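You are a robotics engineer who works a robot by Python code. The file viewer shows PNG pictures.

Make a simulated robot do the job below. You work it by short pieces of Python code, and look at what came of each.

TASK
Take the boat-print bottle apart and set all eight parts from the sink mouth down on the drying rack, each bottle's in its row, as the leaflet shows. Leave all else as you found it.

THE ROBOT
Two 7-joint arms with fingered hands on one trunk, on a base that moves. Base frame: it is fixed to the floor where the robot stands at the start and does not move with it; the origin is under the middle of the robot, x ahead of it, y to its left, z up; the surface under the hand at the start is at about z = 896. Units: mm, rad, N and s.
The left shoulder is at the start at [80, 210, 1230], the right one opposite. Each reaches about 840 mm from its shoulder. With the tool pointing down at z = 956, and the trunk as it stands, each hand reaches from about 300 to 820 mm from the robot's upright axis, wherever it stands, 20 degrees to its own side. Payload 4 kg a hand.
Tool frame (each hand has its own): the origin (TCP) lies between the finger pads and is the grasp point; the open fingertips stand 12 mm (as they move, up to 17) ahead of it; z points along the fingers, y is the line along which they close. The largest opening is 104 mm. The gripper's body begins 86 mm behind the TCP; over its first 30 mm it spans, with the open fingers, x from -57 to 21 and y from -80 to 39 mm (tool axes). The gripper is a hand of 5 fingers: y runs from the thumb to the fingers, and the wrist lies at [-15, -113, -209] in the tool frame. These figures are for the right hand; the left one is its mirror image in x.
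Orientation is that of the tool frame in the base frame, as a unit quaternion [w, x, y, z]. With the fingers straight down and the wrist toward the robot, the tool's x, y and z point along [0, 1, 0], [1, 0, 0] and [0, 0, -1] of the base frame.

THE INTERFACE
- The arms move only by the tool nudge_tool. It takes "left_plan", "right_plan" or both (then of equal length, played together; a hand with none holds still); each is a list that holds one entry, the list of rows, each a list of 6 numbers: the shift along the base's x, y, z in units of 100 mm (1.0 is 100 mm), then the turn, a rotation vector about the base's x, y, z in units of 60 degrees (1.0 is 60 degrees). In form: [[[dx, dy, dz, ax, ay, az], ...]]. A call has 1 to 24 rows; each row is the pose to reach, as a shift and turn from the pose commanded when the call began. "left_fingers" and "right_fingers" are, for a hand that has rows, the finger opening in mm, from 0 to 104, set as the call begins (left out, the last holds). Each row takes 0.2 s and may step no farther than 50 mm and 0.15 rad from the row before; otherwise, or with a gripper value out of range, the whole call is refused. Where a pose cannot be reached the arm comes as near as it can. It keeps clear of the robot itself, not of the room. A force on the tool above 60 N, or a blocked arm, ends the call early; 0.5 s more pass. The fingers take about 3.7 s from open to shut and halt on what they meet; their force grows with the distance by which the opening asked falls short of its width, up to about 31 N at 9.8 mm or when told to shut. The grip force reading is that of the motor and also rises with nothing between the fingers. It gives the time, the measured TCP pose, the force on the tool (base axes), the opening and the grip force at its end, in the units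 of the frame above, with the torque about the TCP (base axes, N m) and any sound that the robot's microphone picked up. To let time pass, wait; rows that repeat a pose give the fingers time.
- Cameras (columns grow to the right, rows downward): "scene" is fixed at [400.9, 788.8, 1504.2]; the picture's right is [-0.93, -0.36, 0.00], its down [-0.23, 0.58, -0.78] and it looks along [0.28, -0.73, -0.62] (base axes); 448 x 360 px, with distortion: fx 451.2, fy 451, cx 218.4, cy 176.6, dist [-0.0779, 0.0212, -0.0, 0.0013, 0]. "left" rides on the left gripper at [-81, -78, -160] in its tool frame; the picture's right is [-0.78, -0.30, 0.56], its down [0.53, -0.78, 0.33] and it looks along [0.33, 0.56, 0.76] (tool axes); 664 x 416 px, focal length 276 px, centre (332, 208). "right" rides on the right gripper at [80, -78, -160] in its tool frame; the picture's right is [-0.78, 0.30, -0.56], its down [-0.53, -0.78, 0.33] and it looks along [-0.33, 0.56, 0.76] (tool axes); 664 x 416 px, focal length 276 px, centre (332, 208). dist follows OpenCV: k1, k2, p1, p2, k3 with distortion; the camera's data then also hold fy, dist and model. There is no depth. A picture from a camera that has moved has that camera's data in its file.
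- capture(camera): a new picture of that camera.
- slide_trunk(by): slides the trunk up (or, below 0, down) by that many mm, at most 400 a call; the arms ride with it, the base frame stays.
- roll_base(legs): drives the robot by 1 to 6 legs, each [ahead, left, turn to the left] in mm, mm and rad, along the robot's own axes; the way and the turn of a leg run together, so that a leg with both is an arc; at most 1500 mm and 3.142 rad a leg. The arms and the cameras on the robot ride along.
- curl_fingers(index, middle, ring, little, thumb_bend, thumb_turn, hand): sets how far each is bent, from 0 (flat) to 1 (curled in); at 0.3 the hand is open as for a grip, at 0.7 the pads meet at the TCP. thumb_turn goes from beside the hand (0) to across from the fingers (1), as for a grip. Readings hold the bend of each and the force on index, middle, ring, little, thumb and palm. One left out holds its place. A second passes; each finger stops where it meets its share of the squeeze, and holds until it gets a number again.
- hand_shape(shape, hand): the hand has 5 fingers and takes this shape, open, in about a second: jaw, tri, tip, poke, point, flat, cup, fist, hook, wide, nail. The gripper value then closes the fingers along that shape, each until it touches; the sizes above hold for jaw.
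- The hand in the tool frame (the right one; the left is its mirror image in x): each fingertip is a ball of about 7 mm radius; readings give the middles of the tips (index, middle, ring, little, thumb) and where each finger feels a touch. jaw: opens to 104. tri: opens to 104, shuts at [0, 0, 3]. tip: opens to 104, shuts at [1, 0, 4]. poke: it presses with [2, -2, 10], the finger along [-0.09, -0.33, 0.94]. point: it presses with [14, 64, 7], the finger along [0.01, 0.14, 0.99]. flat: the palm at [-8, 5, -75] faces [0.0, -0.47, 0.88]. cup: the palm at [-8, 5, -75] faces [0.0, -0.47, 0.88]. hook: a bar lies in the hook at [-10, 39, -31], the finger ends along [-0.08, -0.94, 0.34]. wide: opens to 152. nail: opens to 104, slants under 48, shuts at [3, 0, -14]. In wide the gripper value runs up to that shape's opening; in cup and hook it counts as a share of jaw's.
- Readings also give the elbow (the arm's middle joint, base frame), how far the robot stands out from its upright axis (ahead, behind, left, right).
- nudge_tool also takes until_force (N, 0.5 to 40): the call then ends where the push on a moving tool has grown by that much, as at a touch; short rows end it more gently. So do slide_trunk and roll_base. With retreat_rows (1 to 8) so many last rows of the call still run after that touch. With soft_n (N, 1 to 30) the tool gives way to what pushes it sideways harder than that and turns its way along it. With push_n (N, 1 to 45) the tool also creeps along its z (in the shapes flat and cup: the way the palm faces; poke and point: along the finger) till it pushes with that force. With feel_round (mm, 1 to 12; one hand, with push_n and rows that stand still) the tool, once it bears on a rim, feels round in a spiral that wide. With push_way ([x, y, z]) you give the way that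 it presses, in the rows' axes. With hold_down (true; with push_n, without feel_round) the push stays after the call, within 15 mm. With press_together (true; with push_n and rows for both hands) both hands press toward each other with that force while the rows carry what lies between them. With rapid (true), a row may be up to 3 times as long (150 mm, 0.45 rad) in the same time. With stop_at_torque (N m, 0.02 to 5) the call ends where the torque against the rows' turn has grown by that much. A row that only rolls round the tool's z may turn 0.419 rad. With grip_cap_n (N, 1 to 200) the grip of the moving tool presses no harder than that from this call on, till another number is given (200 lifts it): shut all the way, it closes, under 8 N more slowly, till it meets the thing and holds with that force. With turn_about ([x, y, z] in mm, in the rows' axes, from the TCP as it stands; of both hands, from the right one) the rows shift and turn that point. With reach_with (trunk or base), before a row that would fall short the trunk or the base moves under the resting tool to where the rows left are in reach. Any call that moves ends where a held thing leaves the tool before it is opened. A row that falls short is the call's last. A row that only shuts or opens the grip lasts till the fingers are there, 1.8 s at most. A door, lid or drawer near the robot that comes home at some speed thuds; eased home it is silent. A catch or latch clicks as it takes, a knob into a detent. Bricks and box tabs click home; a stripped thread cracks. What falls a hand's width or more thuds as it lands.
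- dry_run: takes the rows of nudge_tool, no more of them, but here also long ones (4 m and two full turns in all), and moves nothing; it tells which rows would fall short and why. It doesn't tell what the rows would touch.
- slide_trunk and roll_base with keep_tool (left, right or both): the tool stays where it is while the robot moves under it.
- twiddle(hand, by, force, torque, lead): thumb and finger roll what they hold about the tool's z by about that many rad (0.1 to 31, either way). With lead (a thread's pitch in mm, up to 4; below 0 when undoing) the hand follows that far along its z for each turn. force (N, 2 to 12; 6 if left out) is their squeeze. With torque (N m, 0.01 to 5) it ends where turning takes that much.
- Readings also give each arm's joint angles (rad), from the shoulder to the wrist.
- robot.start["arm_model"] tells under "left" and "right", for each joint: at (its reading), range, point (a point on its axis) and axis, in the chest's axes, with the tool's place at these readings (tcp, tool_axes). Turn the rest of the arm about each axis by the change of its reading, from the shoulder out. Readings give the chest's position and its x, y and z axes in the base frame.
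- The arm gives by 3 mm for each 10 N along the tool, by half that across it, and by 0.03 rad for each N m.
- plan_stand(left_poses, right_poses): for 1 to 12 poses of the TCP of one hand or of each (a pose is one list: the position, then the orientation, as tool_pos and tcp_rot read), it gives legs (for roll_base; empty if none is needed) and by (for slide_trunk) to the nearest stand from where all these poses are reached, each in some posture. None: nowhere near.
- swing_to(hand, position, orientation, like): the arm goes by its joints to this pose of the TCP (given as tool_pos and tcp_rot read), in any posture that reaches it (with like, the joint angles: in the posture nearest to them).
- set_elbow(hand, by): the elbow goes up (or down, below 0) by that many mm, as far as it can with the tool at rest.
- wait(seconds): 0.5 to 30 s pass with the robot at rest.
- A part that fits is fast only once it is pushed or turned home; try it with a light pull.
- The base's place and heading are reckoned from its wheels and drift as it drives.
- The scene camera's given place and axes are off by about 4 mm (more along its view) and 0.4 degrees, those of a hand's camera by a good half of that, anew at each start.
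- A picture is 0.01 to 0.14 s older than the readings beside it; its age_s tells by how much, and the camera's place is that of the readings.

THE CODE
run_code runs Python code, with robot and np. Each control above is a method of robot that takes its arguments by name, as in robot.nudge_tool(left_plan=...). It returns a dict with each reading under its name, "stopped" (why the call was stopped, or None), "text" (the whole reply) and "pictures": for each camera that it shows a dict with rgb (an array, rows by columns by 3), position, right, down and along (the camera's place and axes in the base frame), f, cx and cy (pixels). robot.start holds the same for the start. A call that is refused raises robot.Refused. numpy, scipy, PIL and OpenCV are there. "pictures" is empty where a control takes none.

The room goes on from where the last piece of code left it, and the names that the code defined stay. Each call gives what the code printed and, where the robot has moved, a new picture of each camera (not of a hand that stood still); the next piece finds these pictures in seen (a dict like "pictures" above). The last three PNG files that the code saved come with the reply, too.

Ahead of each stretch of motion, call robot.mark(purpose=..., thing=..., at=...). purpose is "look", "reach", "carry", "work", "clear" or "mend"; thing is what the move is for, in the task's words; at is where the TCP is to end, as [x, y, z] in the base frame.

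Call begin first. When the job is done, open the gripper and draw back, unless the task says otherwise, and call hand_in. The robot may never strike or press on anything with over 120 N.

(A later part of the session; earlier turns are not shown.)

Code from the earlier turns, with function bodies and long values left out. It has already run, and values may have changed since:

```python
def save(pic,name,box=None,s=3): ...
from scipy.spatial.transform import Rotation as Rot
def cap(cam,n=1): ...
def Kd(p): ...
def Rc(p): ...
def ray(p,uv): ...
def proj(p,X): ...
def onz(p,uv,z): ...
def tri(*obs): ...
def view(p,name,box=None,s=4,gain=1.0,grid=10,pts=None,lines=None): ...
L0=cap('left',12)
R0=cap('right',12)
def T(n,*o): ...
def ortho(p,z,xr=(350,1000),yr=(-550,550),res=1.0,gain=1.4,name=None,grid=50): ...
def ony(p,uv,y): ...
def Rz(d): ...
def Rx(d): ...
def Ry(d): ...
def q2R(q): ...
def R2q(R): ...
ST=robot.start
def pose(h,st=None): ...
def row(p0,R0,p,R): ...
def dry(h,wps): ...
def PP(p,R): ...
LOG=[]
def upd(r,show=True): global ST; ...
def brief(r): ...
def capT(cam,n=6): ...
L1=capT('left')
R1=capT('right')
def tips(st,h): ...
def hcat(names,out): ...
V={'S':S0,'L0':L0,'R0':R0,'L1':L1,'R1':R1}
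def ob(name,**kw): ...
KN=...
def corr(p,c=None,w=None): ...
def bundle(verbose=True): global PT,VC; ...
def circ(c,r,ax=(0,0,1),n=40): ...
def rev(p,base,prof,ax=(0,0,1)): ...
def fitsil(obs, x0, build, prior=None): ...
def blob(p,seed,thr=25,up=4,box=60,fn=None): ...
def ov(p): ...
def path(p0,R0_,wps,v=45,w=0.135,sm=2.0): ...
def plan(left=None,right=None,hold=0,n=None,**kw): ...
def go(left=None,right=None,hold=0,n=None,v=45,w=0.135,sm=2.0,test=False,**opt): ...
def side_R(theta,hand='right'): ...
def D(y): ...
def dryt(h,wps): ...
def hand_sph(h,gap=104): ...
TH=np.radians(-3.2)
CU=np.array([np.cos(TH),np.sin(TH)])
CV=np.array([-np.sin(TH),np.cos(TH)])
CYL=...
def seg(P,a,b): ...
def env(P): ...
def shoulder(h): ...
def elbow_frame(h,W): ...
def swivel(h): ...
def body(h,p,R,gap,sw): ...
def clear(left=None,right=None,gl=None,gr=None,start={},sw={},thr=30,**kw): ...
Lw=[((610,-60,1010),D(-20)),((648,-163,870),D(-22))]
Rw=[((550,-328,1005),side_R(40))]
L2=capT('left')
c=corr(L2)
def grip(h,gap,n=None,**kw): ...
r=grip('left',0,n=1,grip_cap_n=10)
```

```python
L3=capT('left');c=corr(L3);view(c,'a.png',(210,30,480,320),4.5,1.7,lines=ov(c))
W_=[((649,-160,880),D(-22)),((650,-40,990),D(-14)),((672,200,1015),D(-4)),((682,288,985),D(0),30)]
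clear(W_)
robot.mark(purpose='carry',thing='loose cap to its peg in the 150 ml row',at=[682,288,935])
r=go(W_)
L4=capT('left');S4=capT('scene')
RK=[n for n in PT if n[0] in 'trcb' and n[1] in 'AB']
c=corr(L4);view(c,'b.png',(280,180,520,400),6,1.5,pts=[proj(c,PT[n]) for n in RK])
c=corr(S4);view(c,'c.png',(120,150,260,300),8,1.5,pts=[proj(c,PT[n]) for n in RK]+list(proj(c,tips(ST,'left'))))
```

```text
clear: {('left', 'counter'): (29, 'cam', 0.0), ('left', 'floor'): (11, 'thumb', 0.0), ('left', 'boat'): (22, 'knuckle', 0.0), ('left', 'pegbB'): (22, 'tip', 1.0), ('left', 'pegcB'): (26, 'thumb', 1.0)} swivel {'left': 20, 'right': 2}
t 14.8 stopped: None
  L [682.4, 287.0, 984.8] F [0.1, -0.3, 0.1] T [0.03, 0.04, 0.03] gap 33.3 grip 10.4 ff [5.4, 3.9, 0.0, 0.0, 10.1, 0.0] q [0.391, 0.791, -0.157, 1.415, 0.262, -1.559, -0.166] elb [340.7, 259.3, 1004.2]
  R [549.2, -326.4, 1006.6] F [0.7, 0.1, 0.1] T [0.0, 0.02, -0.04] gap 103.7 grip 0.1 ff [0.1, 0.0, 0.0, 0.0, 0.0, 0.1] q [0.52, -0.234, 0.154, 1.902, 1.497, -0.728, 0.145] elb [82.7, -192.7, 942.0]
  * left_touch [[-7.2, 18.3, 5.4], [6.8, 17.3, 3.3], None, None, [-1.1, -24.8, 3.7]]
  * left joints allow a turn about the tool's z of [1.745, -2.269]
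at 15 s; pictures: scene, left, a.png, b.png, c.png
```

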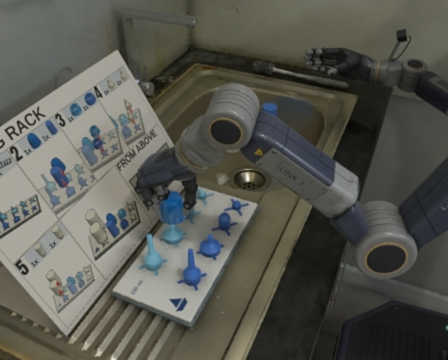

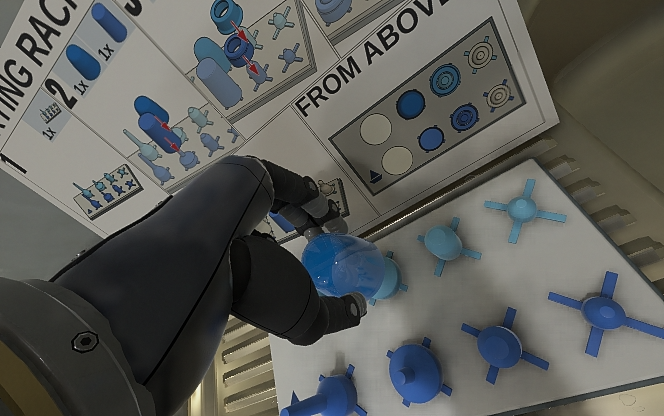

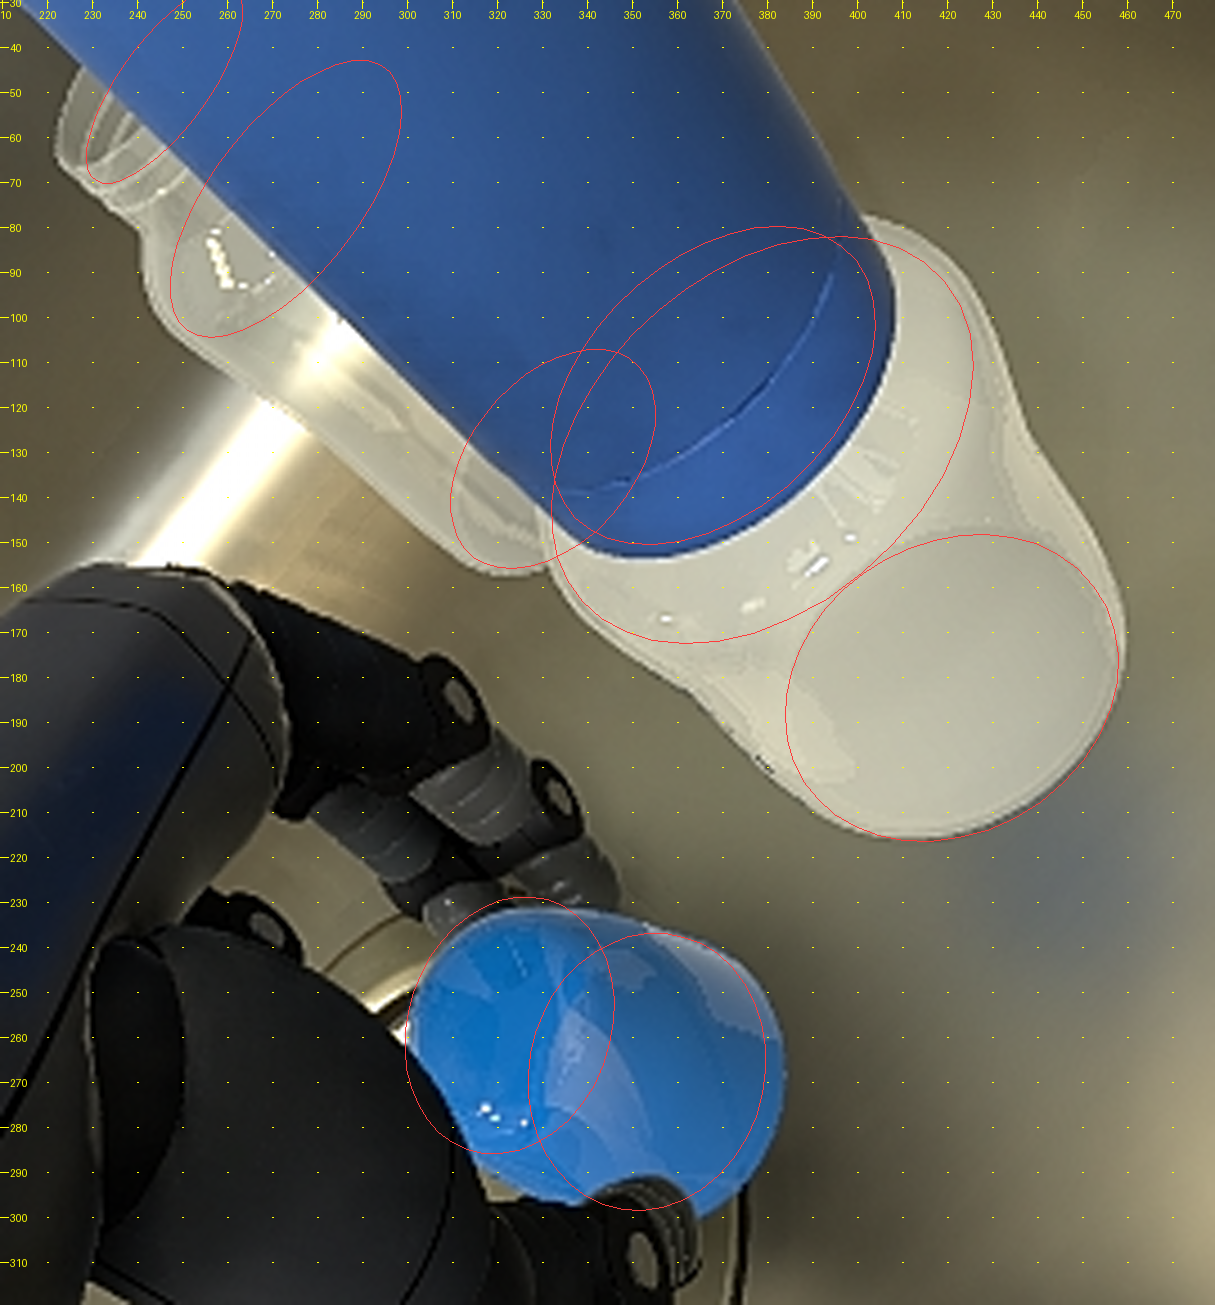

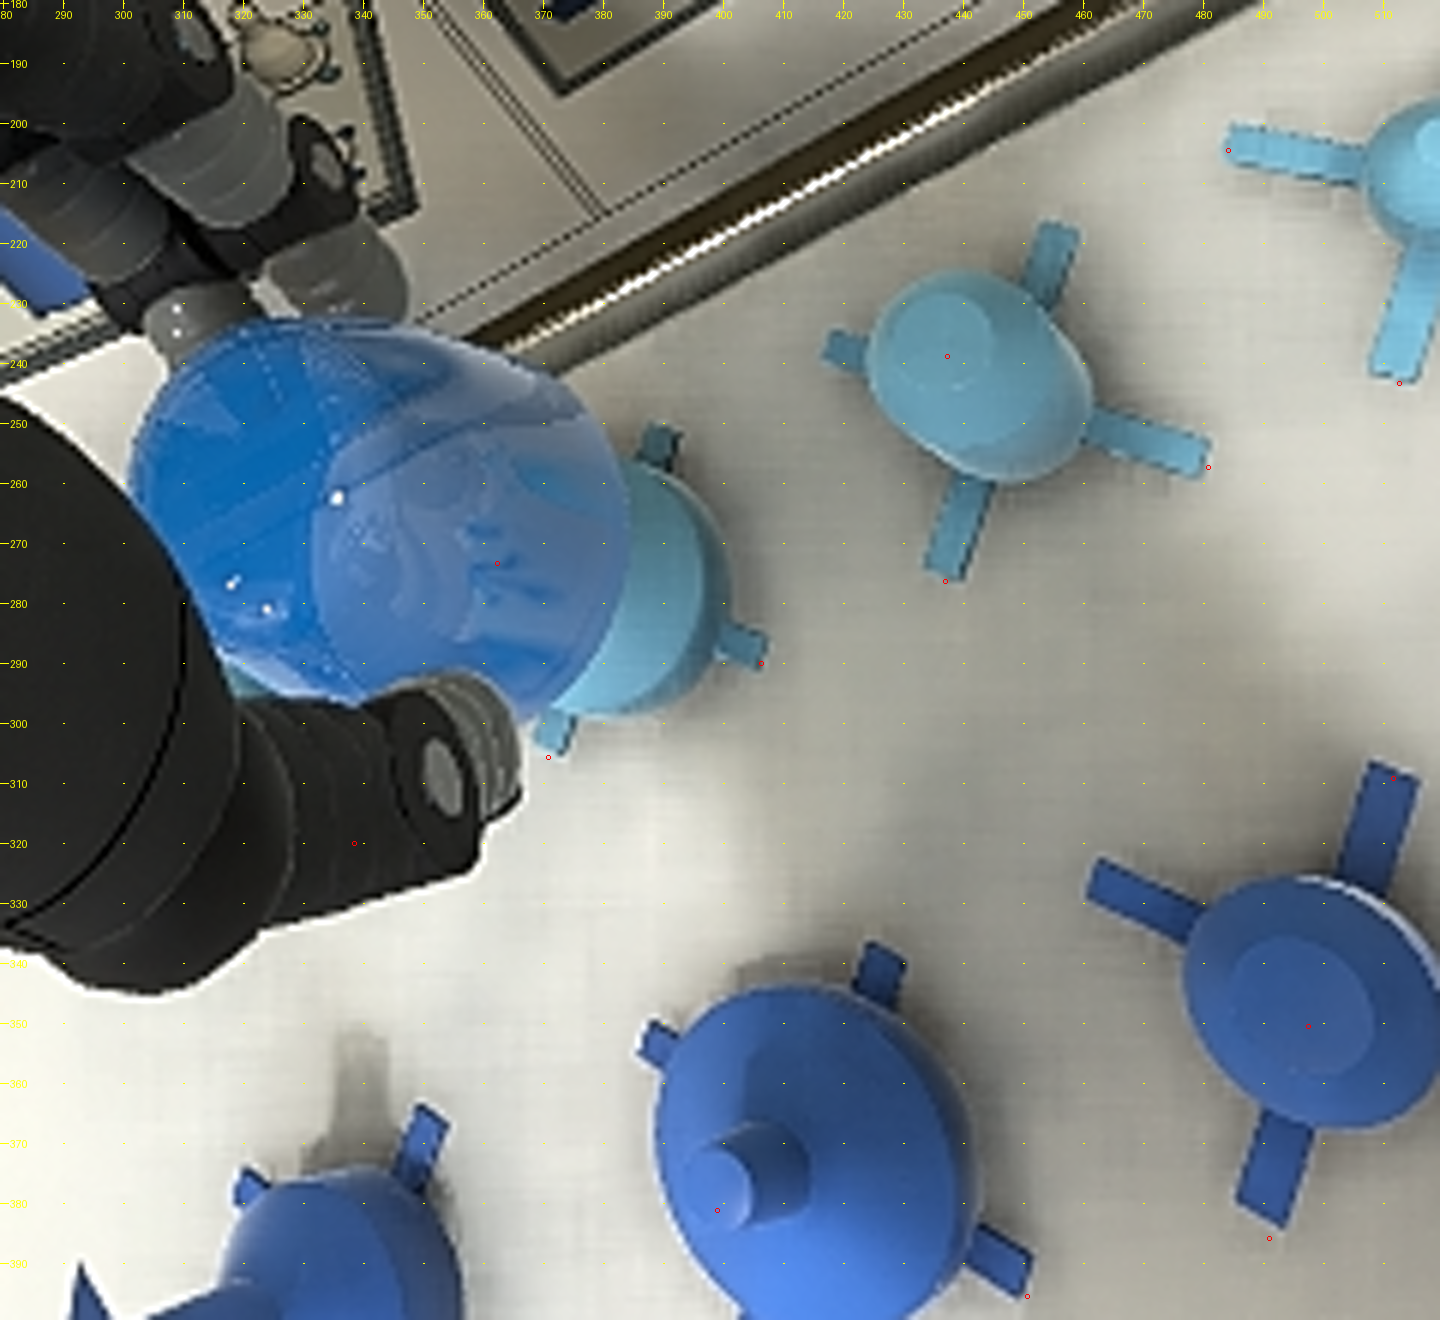

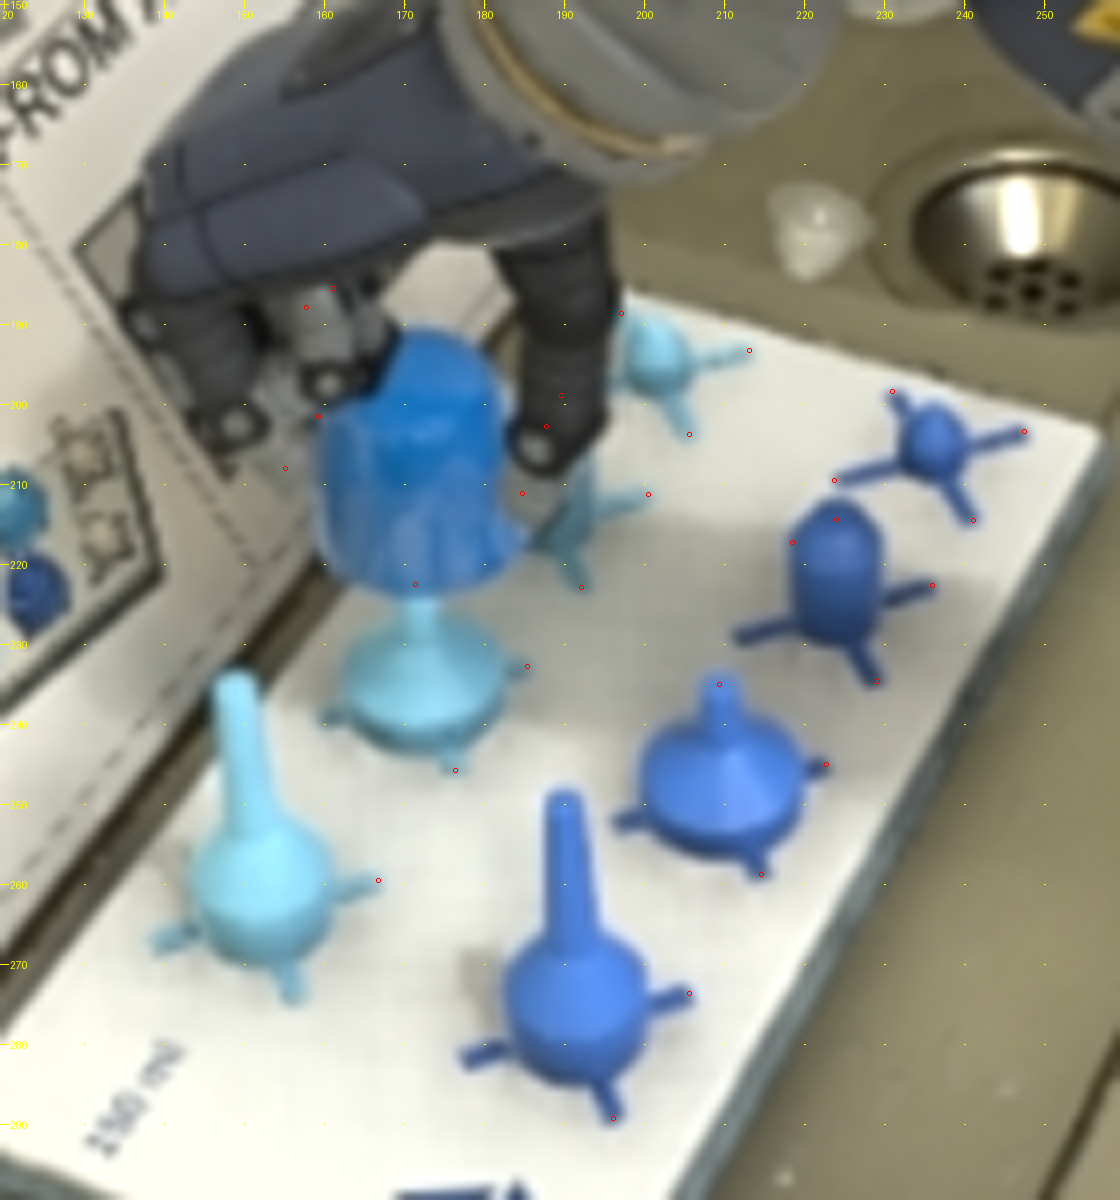

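```python
V['L4']=L4
for n,uv in dict(tB3=(484.3,203.4),tB2=(511.5,242.4),rB1=(479.9,255.6),rB2=(436.6,274.9),cB1=(406,287.7),cB2=(370.7,303.8),rBtop=(436.8,236.5),rAtop=(496.3,347.1),cAtop=(399.2,377.8),rA4=(512,307.9),rA2=(489.6,382),cA1=(450.4,392.2)).items(): ob(n,L4=uv)
KN.append(('S',tips(ST,'left')[4],(185.5,211.3),.8))
bundle(False)
PEG={}
def cen(a,b): # from the two near rib ends
    m=(PT[a]+PT[b])/2;return m[:2]+17.6*np.array([np.cos(np.radians(-3.4)),np.sin(np.radians(-3.4))])
for k in('tA','tB','rA','rB','cA','cB','bA'): print(k,cen(k+'1',k+'2'),PT.get(k+'top'),PT[k+'1'][2])
print(np.mean([PT['tA%d'%i] for i in(1,2,3,4)],0),np.mean([PT['tB%d'%i] for i in(1,2,3,4)],0))
l4=VC['L4'];s4=corr(S4)
x,e=fitsil([(l4,[(384.3,267),(381,252.5),(380,285),(372,295.5),(331.3,275),(335,260),(335,288),(375,245.3)]),(s4,[(172,224),(164,221.7),(180,222.3),(184.6,217.5),(160.3,217.5)])],[679,287,963,22],lambda x:(x[:3],[(0,x[3])],(0,0,1)));print(x,e,pose('left')[0])
x2,e=fitsil([(l4,[(396.6,276),(394,264.5),(388,258),(394,289),(386,296.5),(378,297.5)]),(s4,[(162.3,234.5),(182.8,234),(172.5,241.2)])],[680,288,922,18],lambda x:(x[:3],[(0,x[3])],(0,0,1)));print(x2,e)
view(L4,'a.png',(0,0,560,240),2.8,1.5,grid=0)
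```

```text
rms 0.5040503695868268 {'scene': array([ 1.81,  1.01,  2.11,  0.04, -0.13, -0.37]), 'left': array([ 0.13,  0.83,  4.2 , -0.  , -0.13, -0.27]), 'right': array([ 0.87,  2.21, -0.15, -0.04, -0.15, -0.22])} base [0.94 0.17 0.11]
tA [599.7 173.1] None 912.236943219974
tB [673.6 168.9] None 912.5731849438774
rA [603.5 230.9] [603.  231.2 941.4] 911.7935652163184
rB [677.2 226.4] [676.7 226.6 942.4] 912.233824673576
cA [606.9 292.7] [606.6 292.8 946.7] 912.203948917432
cB [681.1 288.4] [680.1 288.4 946.9] 911.7191916719863
bA [611.5 362.3] None 911.5672710392815
[599.8 173.4 912.7] [673.6 168.9 912.8]
[677.7 285.3 963.3  22.1] 0.44886247810665736 [682.4 287.  984.8]
[680.5 288.5 918.7  18. ] 0.40831139285003676
at 15 s; pictures: a.png
```

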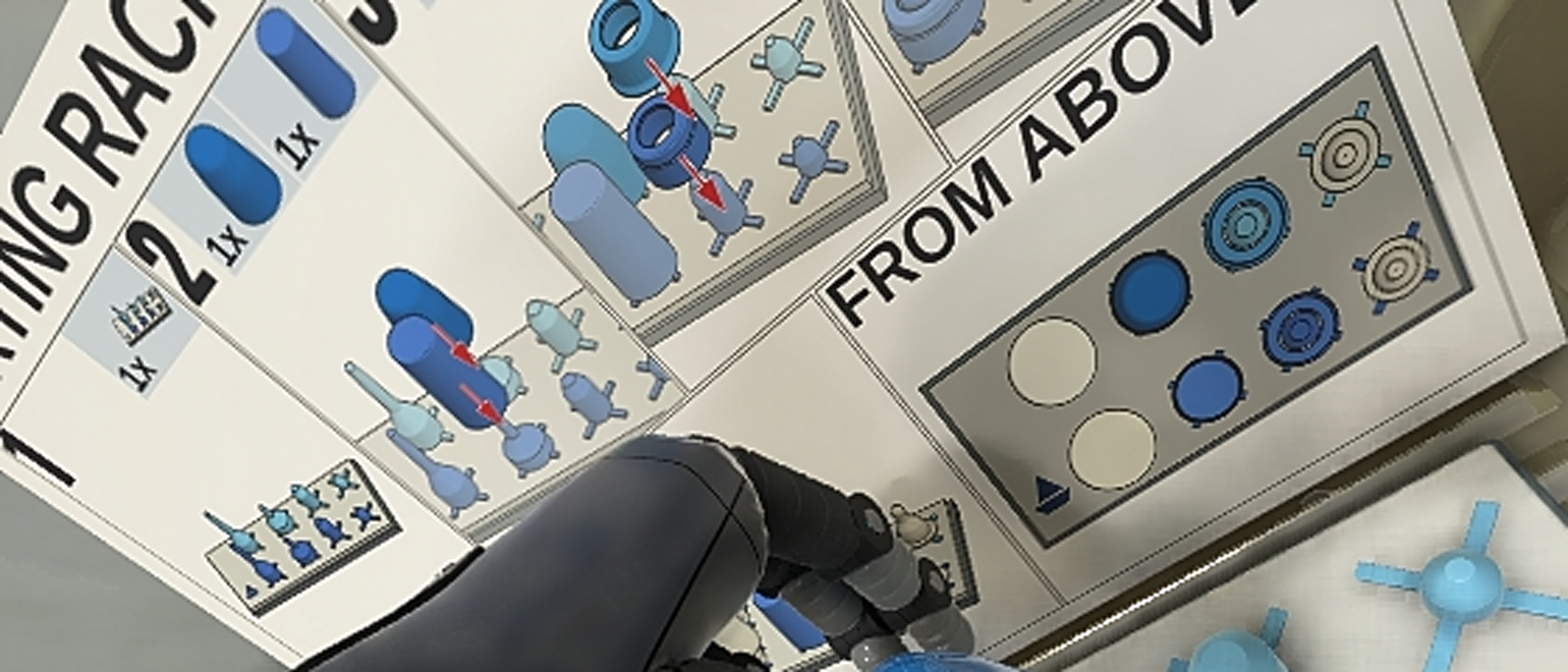

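```python
PEG=dict(tA=(599.8,173.3),tB=(673.6,168.9),rA=(603.2,231),rB=(677,226.5),cA=(606.7,292.8),cB=(680.5,288.4),bA=(611,362.3),bB=(684.7,357.9))
r=go([((685.2,290.2,960),D(0),20),((685.2,290.2,948),D(0),12)],sm=1)
r=go([(pose('left')[0]+[0,0,-17],None,3)],sm=.5,until_force=2.5)
L5=capT('left');S5=capT('scene')
c=corr(S5);view(c,'c.png',(120,170,230,280),8,1.5,lines=rev(c,[*PEG['cB'],912.3],[(0,22.2)]))
c=corr(L5);view(c,'b.png',(280,190,430,330),6,1.5,lines=rev(c,[*PEG['cB'],912.3],[(0,22.2)]))
hcat(['b.png','c.png'],'a.png')
```

```text
t 16.2 stopped: None
  L [682.8, 289.1, 947.6] F [-0.5, -1.2, 0.6] T [0.0, 0.03, -0.02] gap 33.3 grip 9.7 ff [5.4, 3.9, 0.0, 0.1, 10.1, 0.0] q [0.393, 0.719, -0.161, 1.384, 0.25, -1.456, -0.185] elb [323.1, 251.9, 989.8]
  R [549.2, -326.4, 1006.6] F [0.4, 0.6, -0.4] T [-0.02, -0.01, -0.02] gap 103.7 grip 0.0 ff [0.1, 0.1, 0.0, 0.0, 0.0, 0.0] q [0.52, -0.234, 0.154, 1.902, 1.497, -0.728, 0.145] elb [82.7, -192.7, 942.0]
  * left_touch [[-6.6, 17.6, 5.1], [7.0, 16.7, 4.1], None, None, [-1.3, -25.0, 4.6]]
  * left joints allow a turn about the tool's z of [1.571, -2.269]
t 18.4 stopped: stopped in row 7 (left hand): the force on the tool changed by as much as was asked; the commanded pose now lies on the row's line, as far along as the tool got
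  L [684.8, 289.8, 934.6] F [0.1, -0.1, -0.4] T [-0.01, 0.0, 0.01] gap 33.3 grip 9.5 ff [6.3, 5.2, 0.0, 0.0, 10.9, 0.0] q [0.393, 0.696, -0.161, 1.37, 0.246, -1.419, -0.192] elb [320.6, 250.1, 987.0]
  R [549.2, -326.5, 1006.5] F [0.0, 0.2, -0.2] T [-0.01, -0.04, -0.01] gap 103.7 grip 0.1 ff [0.1, 0.1, 0.1, 0.1, 0.1, 0.0] q [0.52, -0.234, 0.154, 1.901, 1.497, -0.728, 0.145] elb [82.7, -192.7, 942.0]
  * left_touch [[-8.0, 18.1, 5.0], [6.2, 17.8, 4.2], None, None, [-1.1, -25.4, 4.1]]
  * left joints allow a turn about the tool's z of [1.571, -2.269]
  * stopped in row 7 (left hand) the force on the tool changed by as much as was asked; the commanded pose now lies on the row's line, as far along as the tool got
at 18 s; pictures: scene, left, a.png
```

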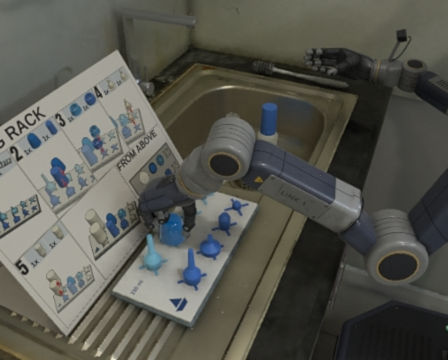

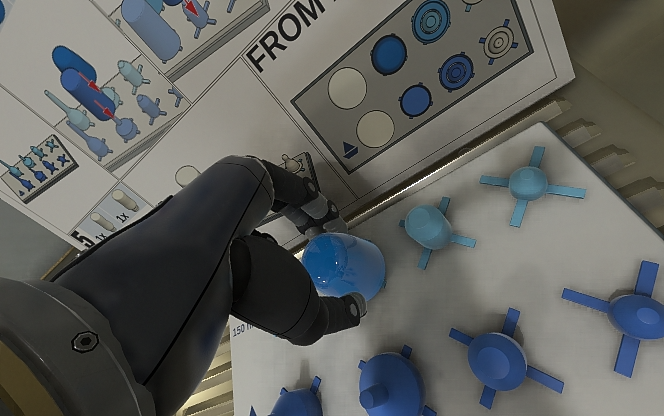

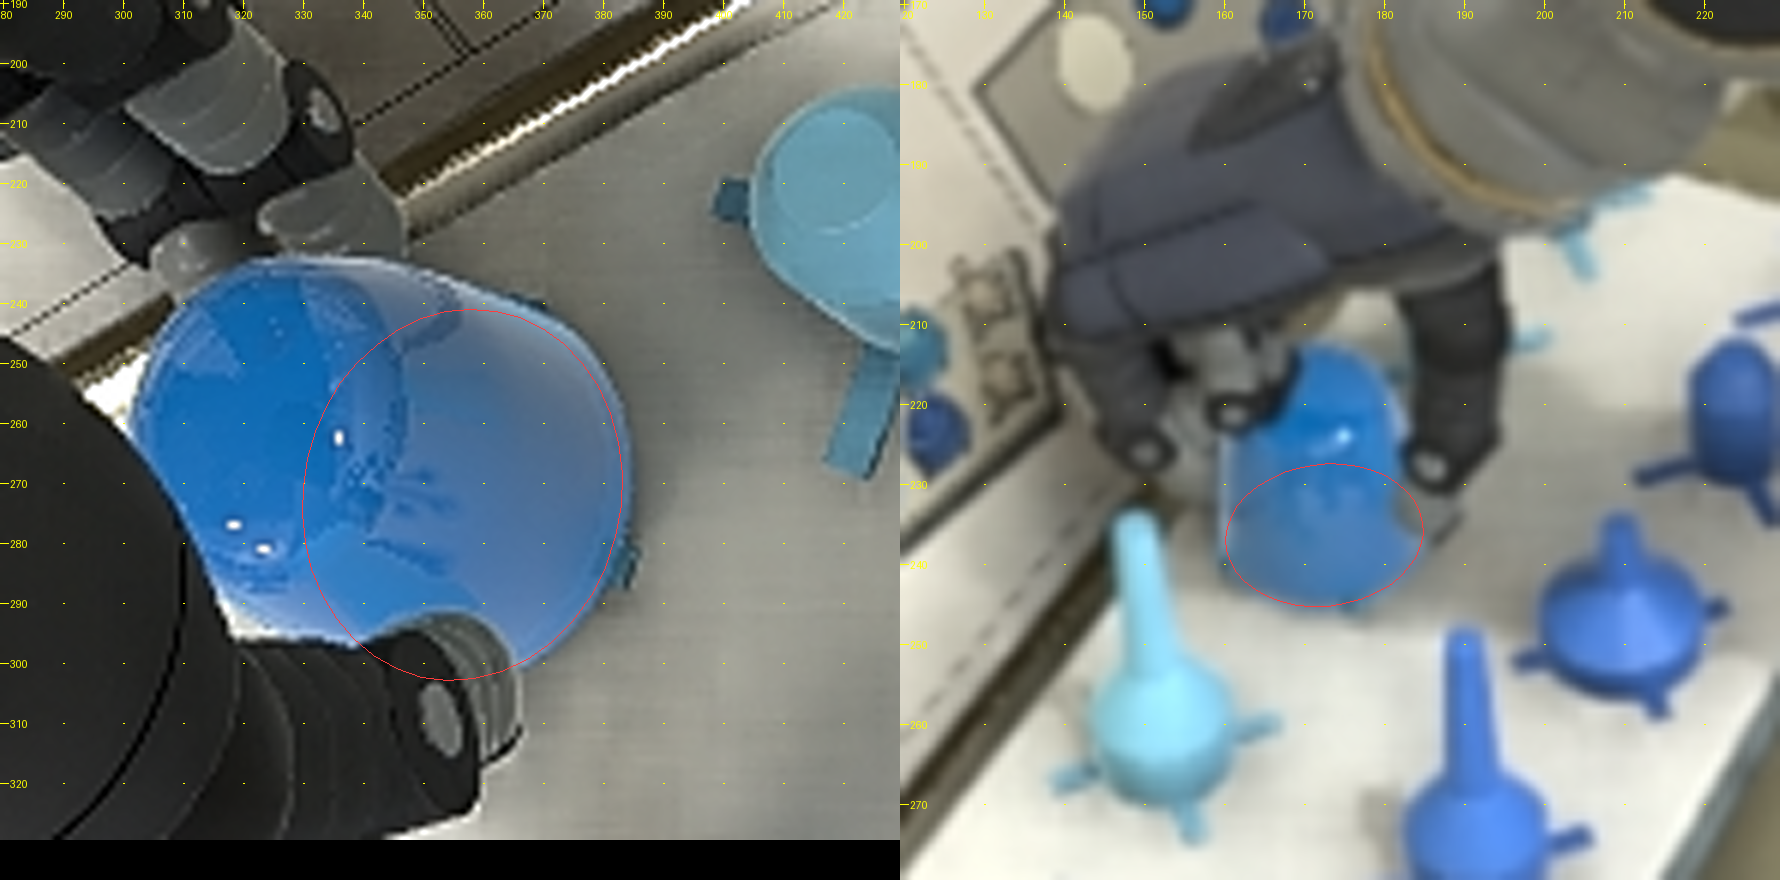

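```python
robot.mark(purpose='clear',thing='loose cap on its peg',at=[680,285,1000])
r=grip('left',62,n=1)
p=pose('left')[0]
CYL['capB']=(*PEG['cB'],900,958,21)
W_=[(p+[-2,0,62],D(0),30),((650,100,1010),D(-14)),((645,-215,975),D(-38)),((649.5,-242.8,930),D(-40),30)]
clear(W_,gl=64)
robot.mark(purpose='reach',thing='cap of the boat-print bottle',at=[649.5,-242.8,882])
r=go(W_,left_fingers=66)
L6=capT('left');c=corr(L6);view(c,'a.png',(280,130,480,340),5,1.7,lines=ov(c),pts=list(proj(c,tips(ST,'left'))))
```

```text
t 19.9 stopped: None
  L [684.9, 289.8, 934.5] F [-0.3, 0.0, 0.4] T [0.02, -0.01, 0.0] gap 64.1 grip 0.1 ff [0.0, 0.1, 0.0, 0.1, 0.0, 0.0] q [0.393, 0.695, -0.161, 1.37, 0.246, -1.417, -0.192] elb [320.6, 250.1, 987.0]
  R [549.2, -326.4, 1006.6] F [0.2, -0.2, 0.3] T [0.01, -0.02, -0.01] gap 103.7 grip 0.1 ff [0.0, 0.0, 0.0, 0.0, 0.0, 0.1] q [0.52, -0.234, 0.154, 1.902, 1.497, -0.728, 0.145] elb [82.7, -192.7, 942.0]
  * left_mean force [0.26, 0.06, 0.08]
  * right_mean force [-0.14, -0.22, 0.08]
  * left joints allow a turn about the tool's z of [1.571, -2.269]
clear: {('left', 'counter'): (21, 'thumb', 0.0), ('left', 'leaf'): (20, 'tip', 0.0), ('left', 'rack'): (13, 'thumb', 0.0), ('left', 'boat'): (19, 'thumb', 1.0), ('left', 'pegbB'): (22, 'knuckle', 0.0), ('left', 'pegcA'): (11, 'thumb1', 0.0), ('left', 'pegcB'): (6, 'thumb', 0.0), ('left', 'capB'): (5, 'thumb', 0.0)} swivel {'left': 6, 'right': 2}
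t 24.6 stopped: None
  L [647.3, -242.0, 929.5] F [-1.2, 0.6, -0.7] T [0.01, -0.01, 0.0] gap 68.4 grip 0.1 ff [0.0, 0.0, 0.0, 0.0, 0.1, 0.0] q [-0.534, 1.045, -0.408, 0.773, 0.269, -1.124, 0.141] elb [373.9, 57.9, 1063.1]
  R [548.9, -327.5, 1005.6] F [-0.3, -0.4, 0.5] T [-0.01, 0.0, 0.02] gap 103.7 grip 0.1 ff [0.1, 0.0, 0.0, 0.0, 0.0, 0.1] q [0.52, -0.234, 0.154, 1.902, 1.497, -0.728, 0.145] elb [82.7, -192.7, 942.0]
  * left joints allow a turn about the tool's z of [0.873, -1.047]
at 25 s; pictures: scene, left, a.png
```

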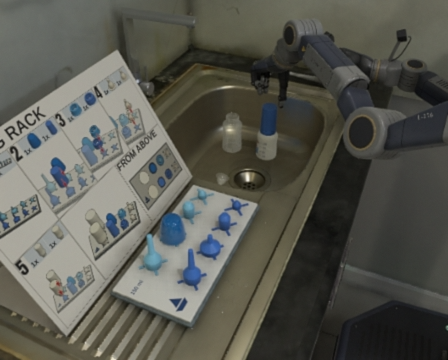

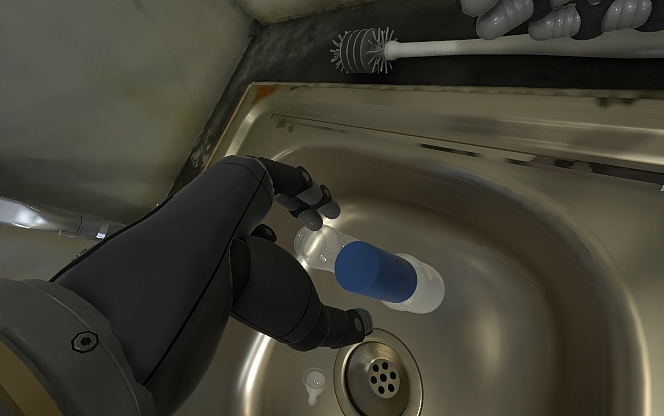

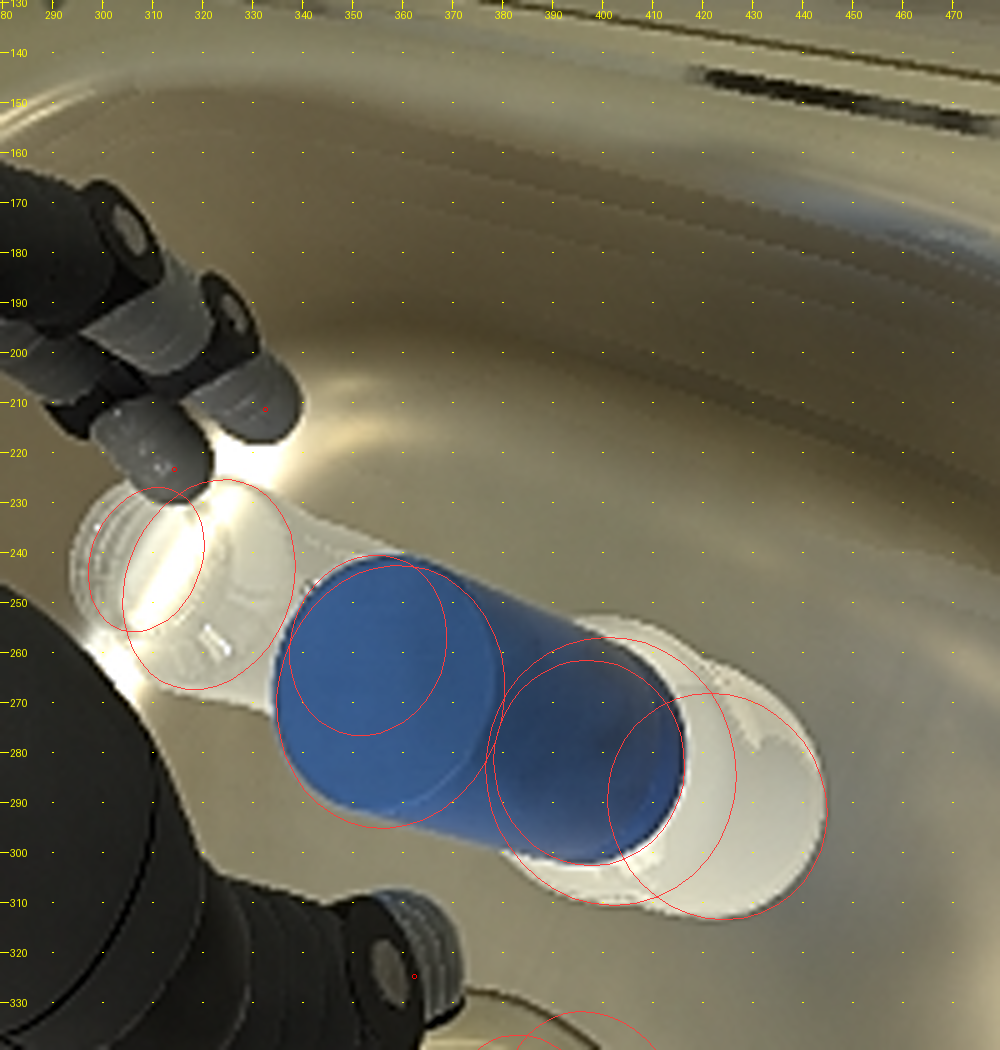

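```python
r=robot.capture(camera='left');print(r['text'][:600])
def sync():
    r=robot.capture(camera='scene')
    if 'left_tool_pos' in r: upd(r,False)
sync();print(pose('left')[0])
r=go([((651.7,-244.5,882),D(-40),20)],sm=1.5)
robot.mark(purpose='work',thing='boat-print bottle, lifted by its cap',at=[651.7,-244.5,900])
r=grip('left',0,n=1,grip_cap_n=20);print(r['left_fingertips'])
```

```text
taken
[ 647.3 -242.   929.5]
t 25.8 stopped: None
  L [654.6, -244.6, 882.6] F [1.3, 0.9, 0.9] T [0.01, -0.03, -0.01] gap 68.4 grip 0.1 ff [0.0, 0.0, 0.0, 0.1, 0.0, 0.1] q [-0.555, 1.03, -0.403, 0.63, 0.284, -0.981, 0.096] elb [370.4, 57.9, 1061.4]
  R [548.9, -327.5, 1005.6] F [-0.5, 1.0, 0.1] T [-0.02, 0.0, -0.03] gap 103.7 grip 0.1 ff [0.0, 0.0, 0.0, 0.0, 0.0, 0.1] q [0.52, -0.234, 0.154, 1.902, 1.497, -0.728, 0.145] elb [82.7, -192.7, 942.0]
  * left joints allow a turn about the tool's z of [0.698, -0.873]
t 28.1 stopped: None
  L [654.5, -244.8, 882.9] F [0.0, -0.2, 0.3] T [-0.01, -0.01, -0.01] gap 29.1 grip 20.4 ff [9.3, 9.9, 0.0, 0.0, 19.0, 0.0] q [-0.555, 1.03, -0.403, 0.632, 0.284, -0.981, 0.096] elb [371.6, 57.8, 1056.9]
  R [548.9, -327.5, 1005.6] F [-0.9, 0.3, 0.5] T [-0.01, -0.02, -0.02] gap 103.7 grip 0.1 ff [0.1, 0.1, 0.1, 0.1, 0.1, 0.0] q [0.52, -0.234, 0.154, 1.902, 1.497, -0.728, 0.145] elb [82.7, -192.7, 942.0]
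  * left_mean force [-0.07, -0.06, 0.15]
  * left_touch [[-9.4, 15.5, 4.6], [6.0, 14.6, 4.3], None, None, [-1.0, -23.8, 2.4]]
  * right_mean force [0.3, -0.01, 0.11]
  * left joints allow a turn about the tool's z of [0.698, -0.873]
[[-8.9, 20.0, 3.7], [7.9, 18.4, 3.6], [24.8, -6.9, -60.3], [35.8, -7.4, -66.7], [-0.8, -28.9, 4.3]]
at 28 s; pictures: scene, left
```

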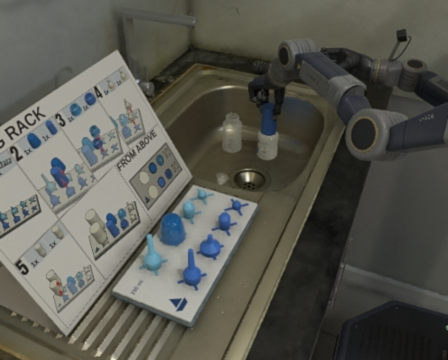

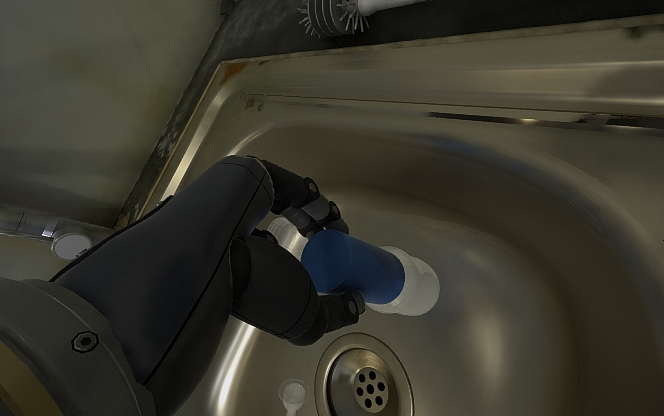

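```python
MNT={}
for h,ps in(('left',(L0,L1)),('right',(R0,R1))):
    MNT[h]=(np.mean([q['tool'][1].inv().apply(q['position']-q['tool'][0]) for q in ps],0),Rot.concatenate([q['tool'][1].inv()*Rot.from_matrix(Rc(q).T) for q in ps]).mean())
    print([q['tool'][1].inv().apply(q['position']-q['tool'][0]) for q in ps])
def tool_of(p,h):
    R=Rot.from_matrix(Rc(p).T)*MNT[h][1].inv();return np.array(p['position'])-R.apply(MNT[h][0]),R
def sync():
    for h in('left','right'):
        p,R=tool_of(robot.capture(camera=h)['pictures'][h],h);ST[h+'_tool_pos']=list(p);ST[h+'_tcp_rot']=R2q(R)
print(tool_of(L6,'left')[0],tool_of(L4,'left')[0])
def upd(r,show=True):
    global ST
    ST={**ST,**{k:v for k,v in r.items() if k!='pictures'}};LOG.append(r.get('text'));sync()
    if show: brief(r);print('  settled L',pose('left')[0],'R',pose('right')[0])
    return r
sync()
robot.mark(purpose='carry',thing='boat-print bottle to the right hand',at=[592,-192,1110])
r=go([(pose('left')[0]+[0,0,60],None,20)],sm=2)
```

```text
[array([ -80.9,  -78.1, -159.4]), array([ -80. ,  -77.8, -159.9])]
[array([  82.6,  -76.5, -159.5]), array([  79.9,  -76.6, -160.9])]
[ 649.9 -243.4  929. ] [682.2 286.7 985.4]
t 29.7 stopped: None
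  L [653.6, -244.3, 942.1] F [0.2, 0.1, 0.4] T [0.01, 0.0, 0.0] gap 29.0 grip 20.5 ff [9.4, 9.9, 0.1, 0.0, 19.0, 0.1] q [-0.527, 1.089, -0.429, 0.74, 0.312, -1.133, 0.119] elb [381.8, 56.3, 1074.2]
  R [548.9, -327.5, 1005.5] F [-0.9, -0.4, -0.4] T [-0.02, -0.02, 0.0] gap 103.7 grip 0.0 ff [0.1, 0.0, 0.0, 0.1, 0.0, 0.0] q [0.52, -0.234, 0.154, 1.901, 1.499, -0.728, 0.143] elb [82.7, -192.7, 942.0]
  * left_touch [[-8.5, 16.5, 4.3], [6.1, 15.0, 3.8], None, None, [-1.1, -24.7, 3.1]]
  * left joints allow a turn about the tool's z of [0.698, -1.047]
  settled L [ 654.  -244.8  941.4] R [ 548.7 -326.2 1005. ]
at 30 s; pictures: scene, left
```

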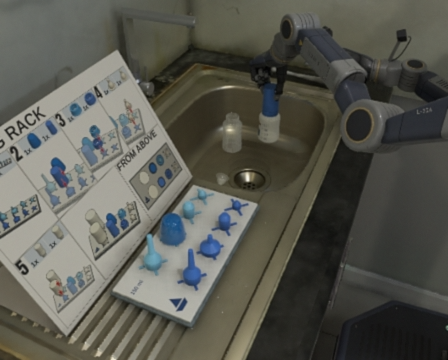

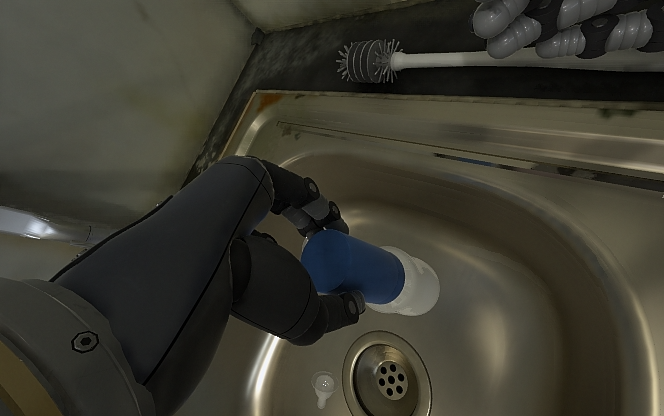

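```python
MNT['left']=(np.array([-80.6,-78,-159.8]),MNT['left'][1]);MNT['right']=(np.array([80.3,-77.7,-160]),MNT['right'][1]);sync()
CYL.pop('boat')
B=np.array([590,-190.]);zt=side_R(60).apply([0,0,1])
Lw=[((640,-225,1045),D(-40)),((593.5,-193,1087),D(-40))];Rw=[((*(B-75*zt[:2]),990),side_R(60))]
clear(Lw,Rw,thr=50)
r=go(Lw,Rw,v=28)
L7=capT('left');R7=capT('right');S7=capT('scene')
BP=[(0,25),(8,27),(45,25),(66,27),(79,20),(88,20),(159,19.3)]
p=pose('left');base=p[0]+p[1].apply([0,-4.5,142]);print(base)
for q,n,bx,s in((R7,'b.png',(100,120,420,416),3),(S7,'c.png',(230,0,340,120),7)):
    c=corr(q);view(c,n,bx,s,1.6,lines=rev(c,base,BP),grid=20)
hcat(['b.png','c.png'],'a.png')
```

```text
clear: {('right', 'counter'): (23, 'wrist', 1.0)} swivel {'left': 21, 'right': 2}
t 32.0 stopped: None
  L [592.2, -192.8, 1089.0] F [0.7, -0.1, -0.5] T [0.05, 0.02, -0.01] gap 29.0 grip 13.7 ff [7.3, 7.8, 0.1, 0.0, 15.2, 0.0] q [-0.449, 1.134, -0.393, 1.248, 0.33, -1.656, 0.192] elb [398.0, 72.4, 1087.3]
  R [552.7, -253.7, 990.1] F [-0.1, -0.5, -0.1] T [-0.01, 0.01, 0.02] gap 103.7 grip 0.1 ff [0.0, 0.0, 0.0, 0.0, 0.1, 0.0] q [0.459, -0.141, 0.148, 1.78, 1.548, -1.009, 0.08] elb [99.9, -210.2, 936.0]
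  * left_touch [[-7.5, 15.8, 4.8], [7.1, 15.1, 4.1], None, None, [-0.5, -23.4, 3.5]]
  * left joints allow a turn about the tool's z of [1.396, -1.745]
  * right joints allow a turn about the tool's z of [2.967, -2.793]
  settled L [ 593.1 -192.1 1087.9] R [ 551.9 -254.6  989.8]
[ 589.5 -189.5  945.9]
at 32 s; pictures: scene, right, left, a.png
```

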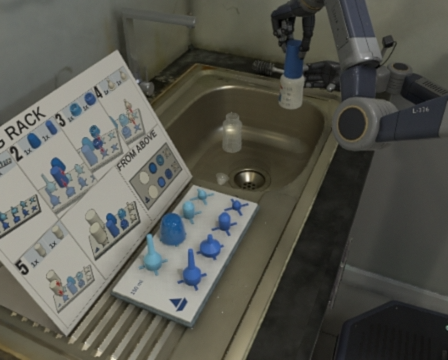

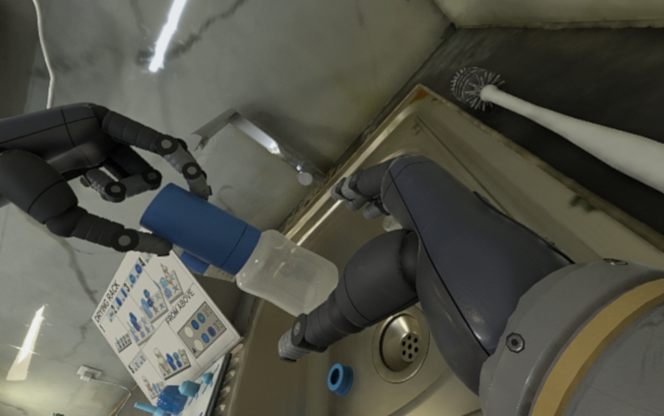

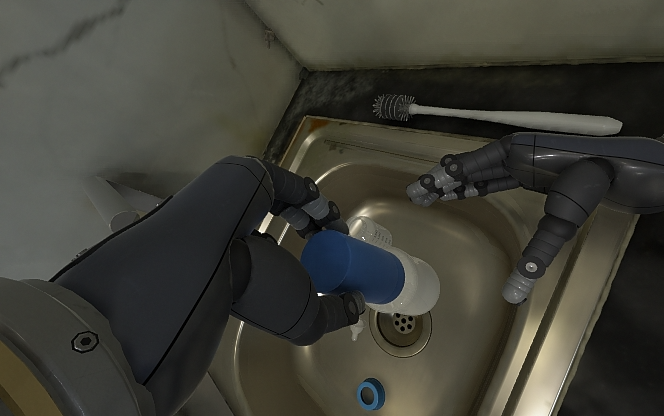

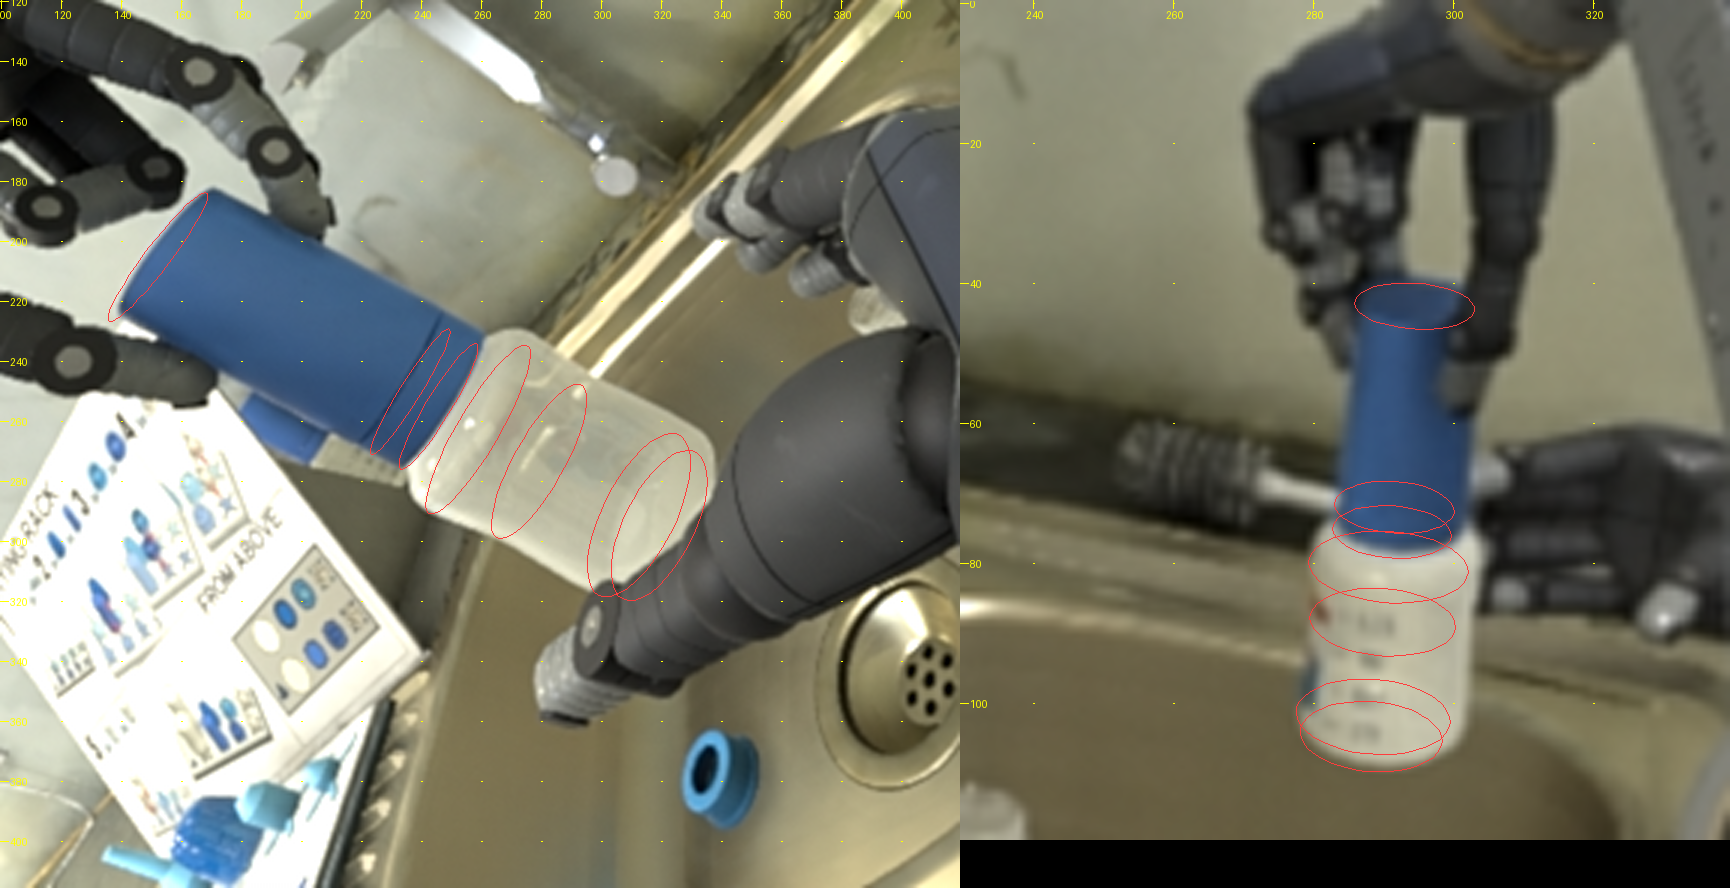

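```python
def autoholes(vn,p):
    V[vn]=p;c=corr(p);g=p['rgb'].mean(2);pr=np.array([proj(c,PT['h%d'%i]) for i in range(7)])
    from scipy.ndimage import map_coordinates,gaussian_filter
    gs=gaussian_filter(g,1.0)
    best=min(((map_coordinates(gs,(pr+[a,b]).T[::-1],order=1).sum(),a,b) for a in np.arange(-3,3.1,.25) for b in np.arange(-3,3.1,.25)))
    print(vn,'hole shift',best[1:])
    for i in range(0,7,2): ob('h%d'%i,**{vn:tuple(pr[i]+best[1:])})
autoholes('R7',R7);autoholes('L6',L6)
view(R7,'b.png',(130,170,360,410),4,1.3,pts=[proj(corr(R7),PT['ring2'])]+list(proj(corr(R7),tips(ST,'left'))))
view(L7,'c.png',(295,150,545,416),4,1.6,pts=[proj(corr(L7),PT['ring2'])]+[proj(corr(L7),PT['h%d'%i]) for i in range(7)]+list(proj(corr(L7),tips(ST,'right'))))
hcat(['b.png','c.png'],'a.png')
```

```text
R7 hole shift (np.float64(0.0), np.float64(1.0))
L6 hole shift (np.float64(0.25), np.float64(-1.5))
at 32 s; pictures: a.png
```

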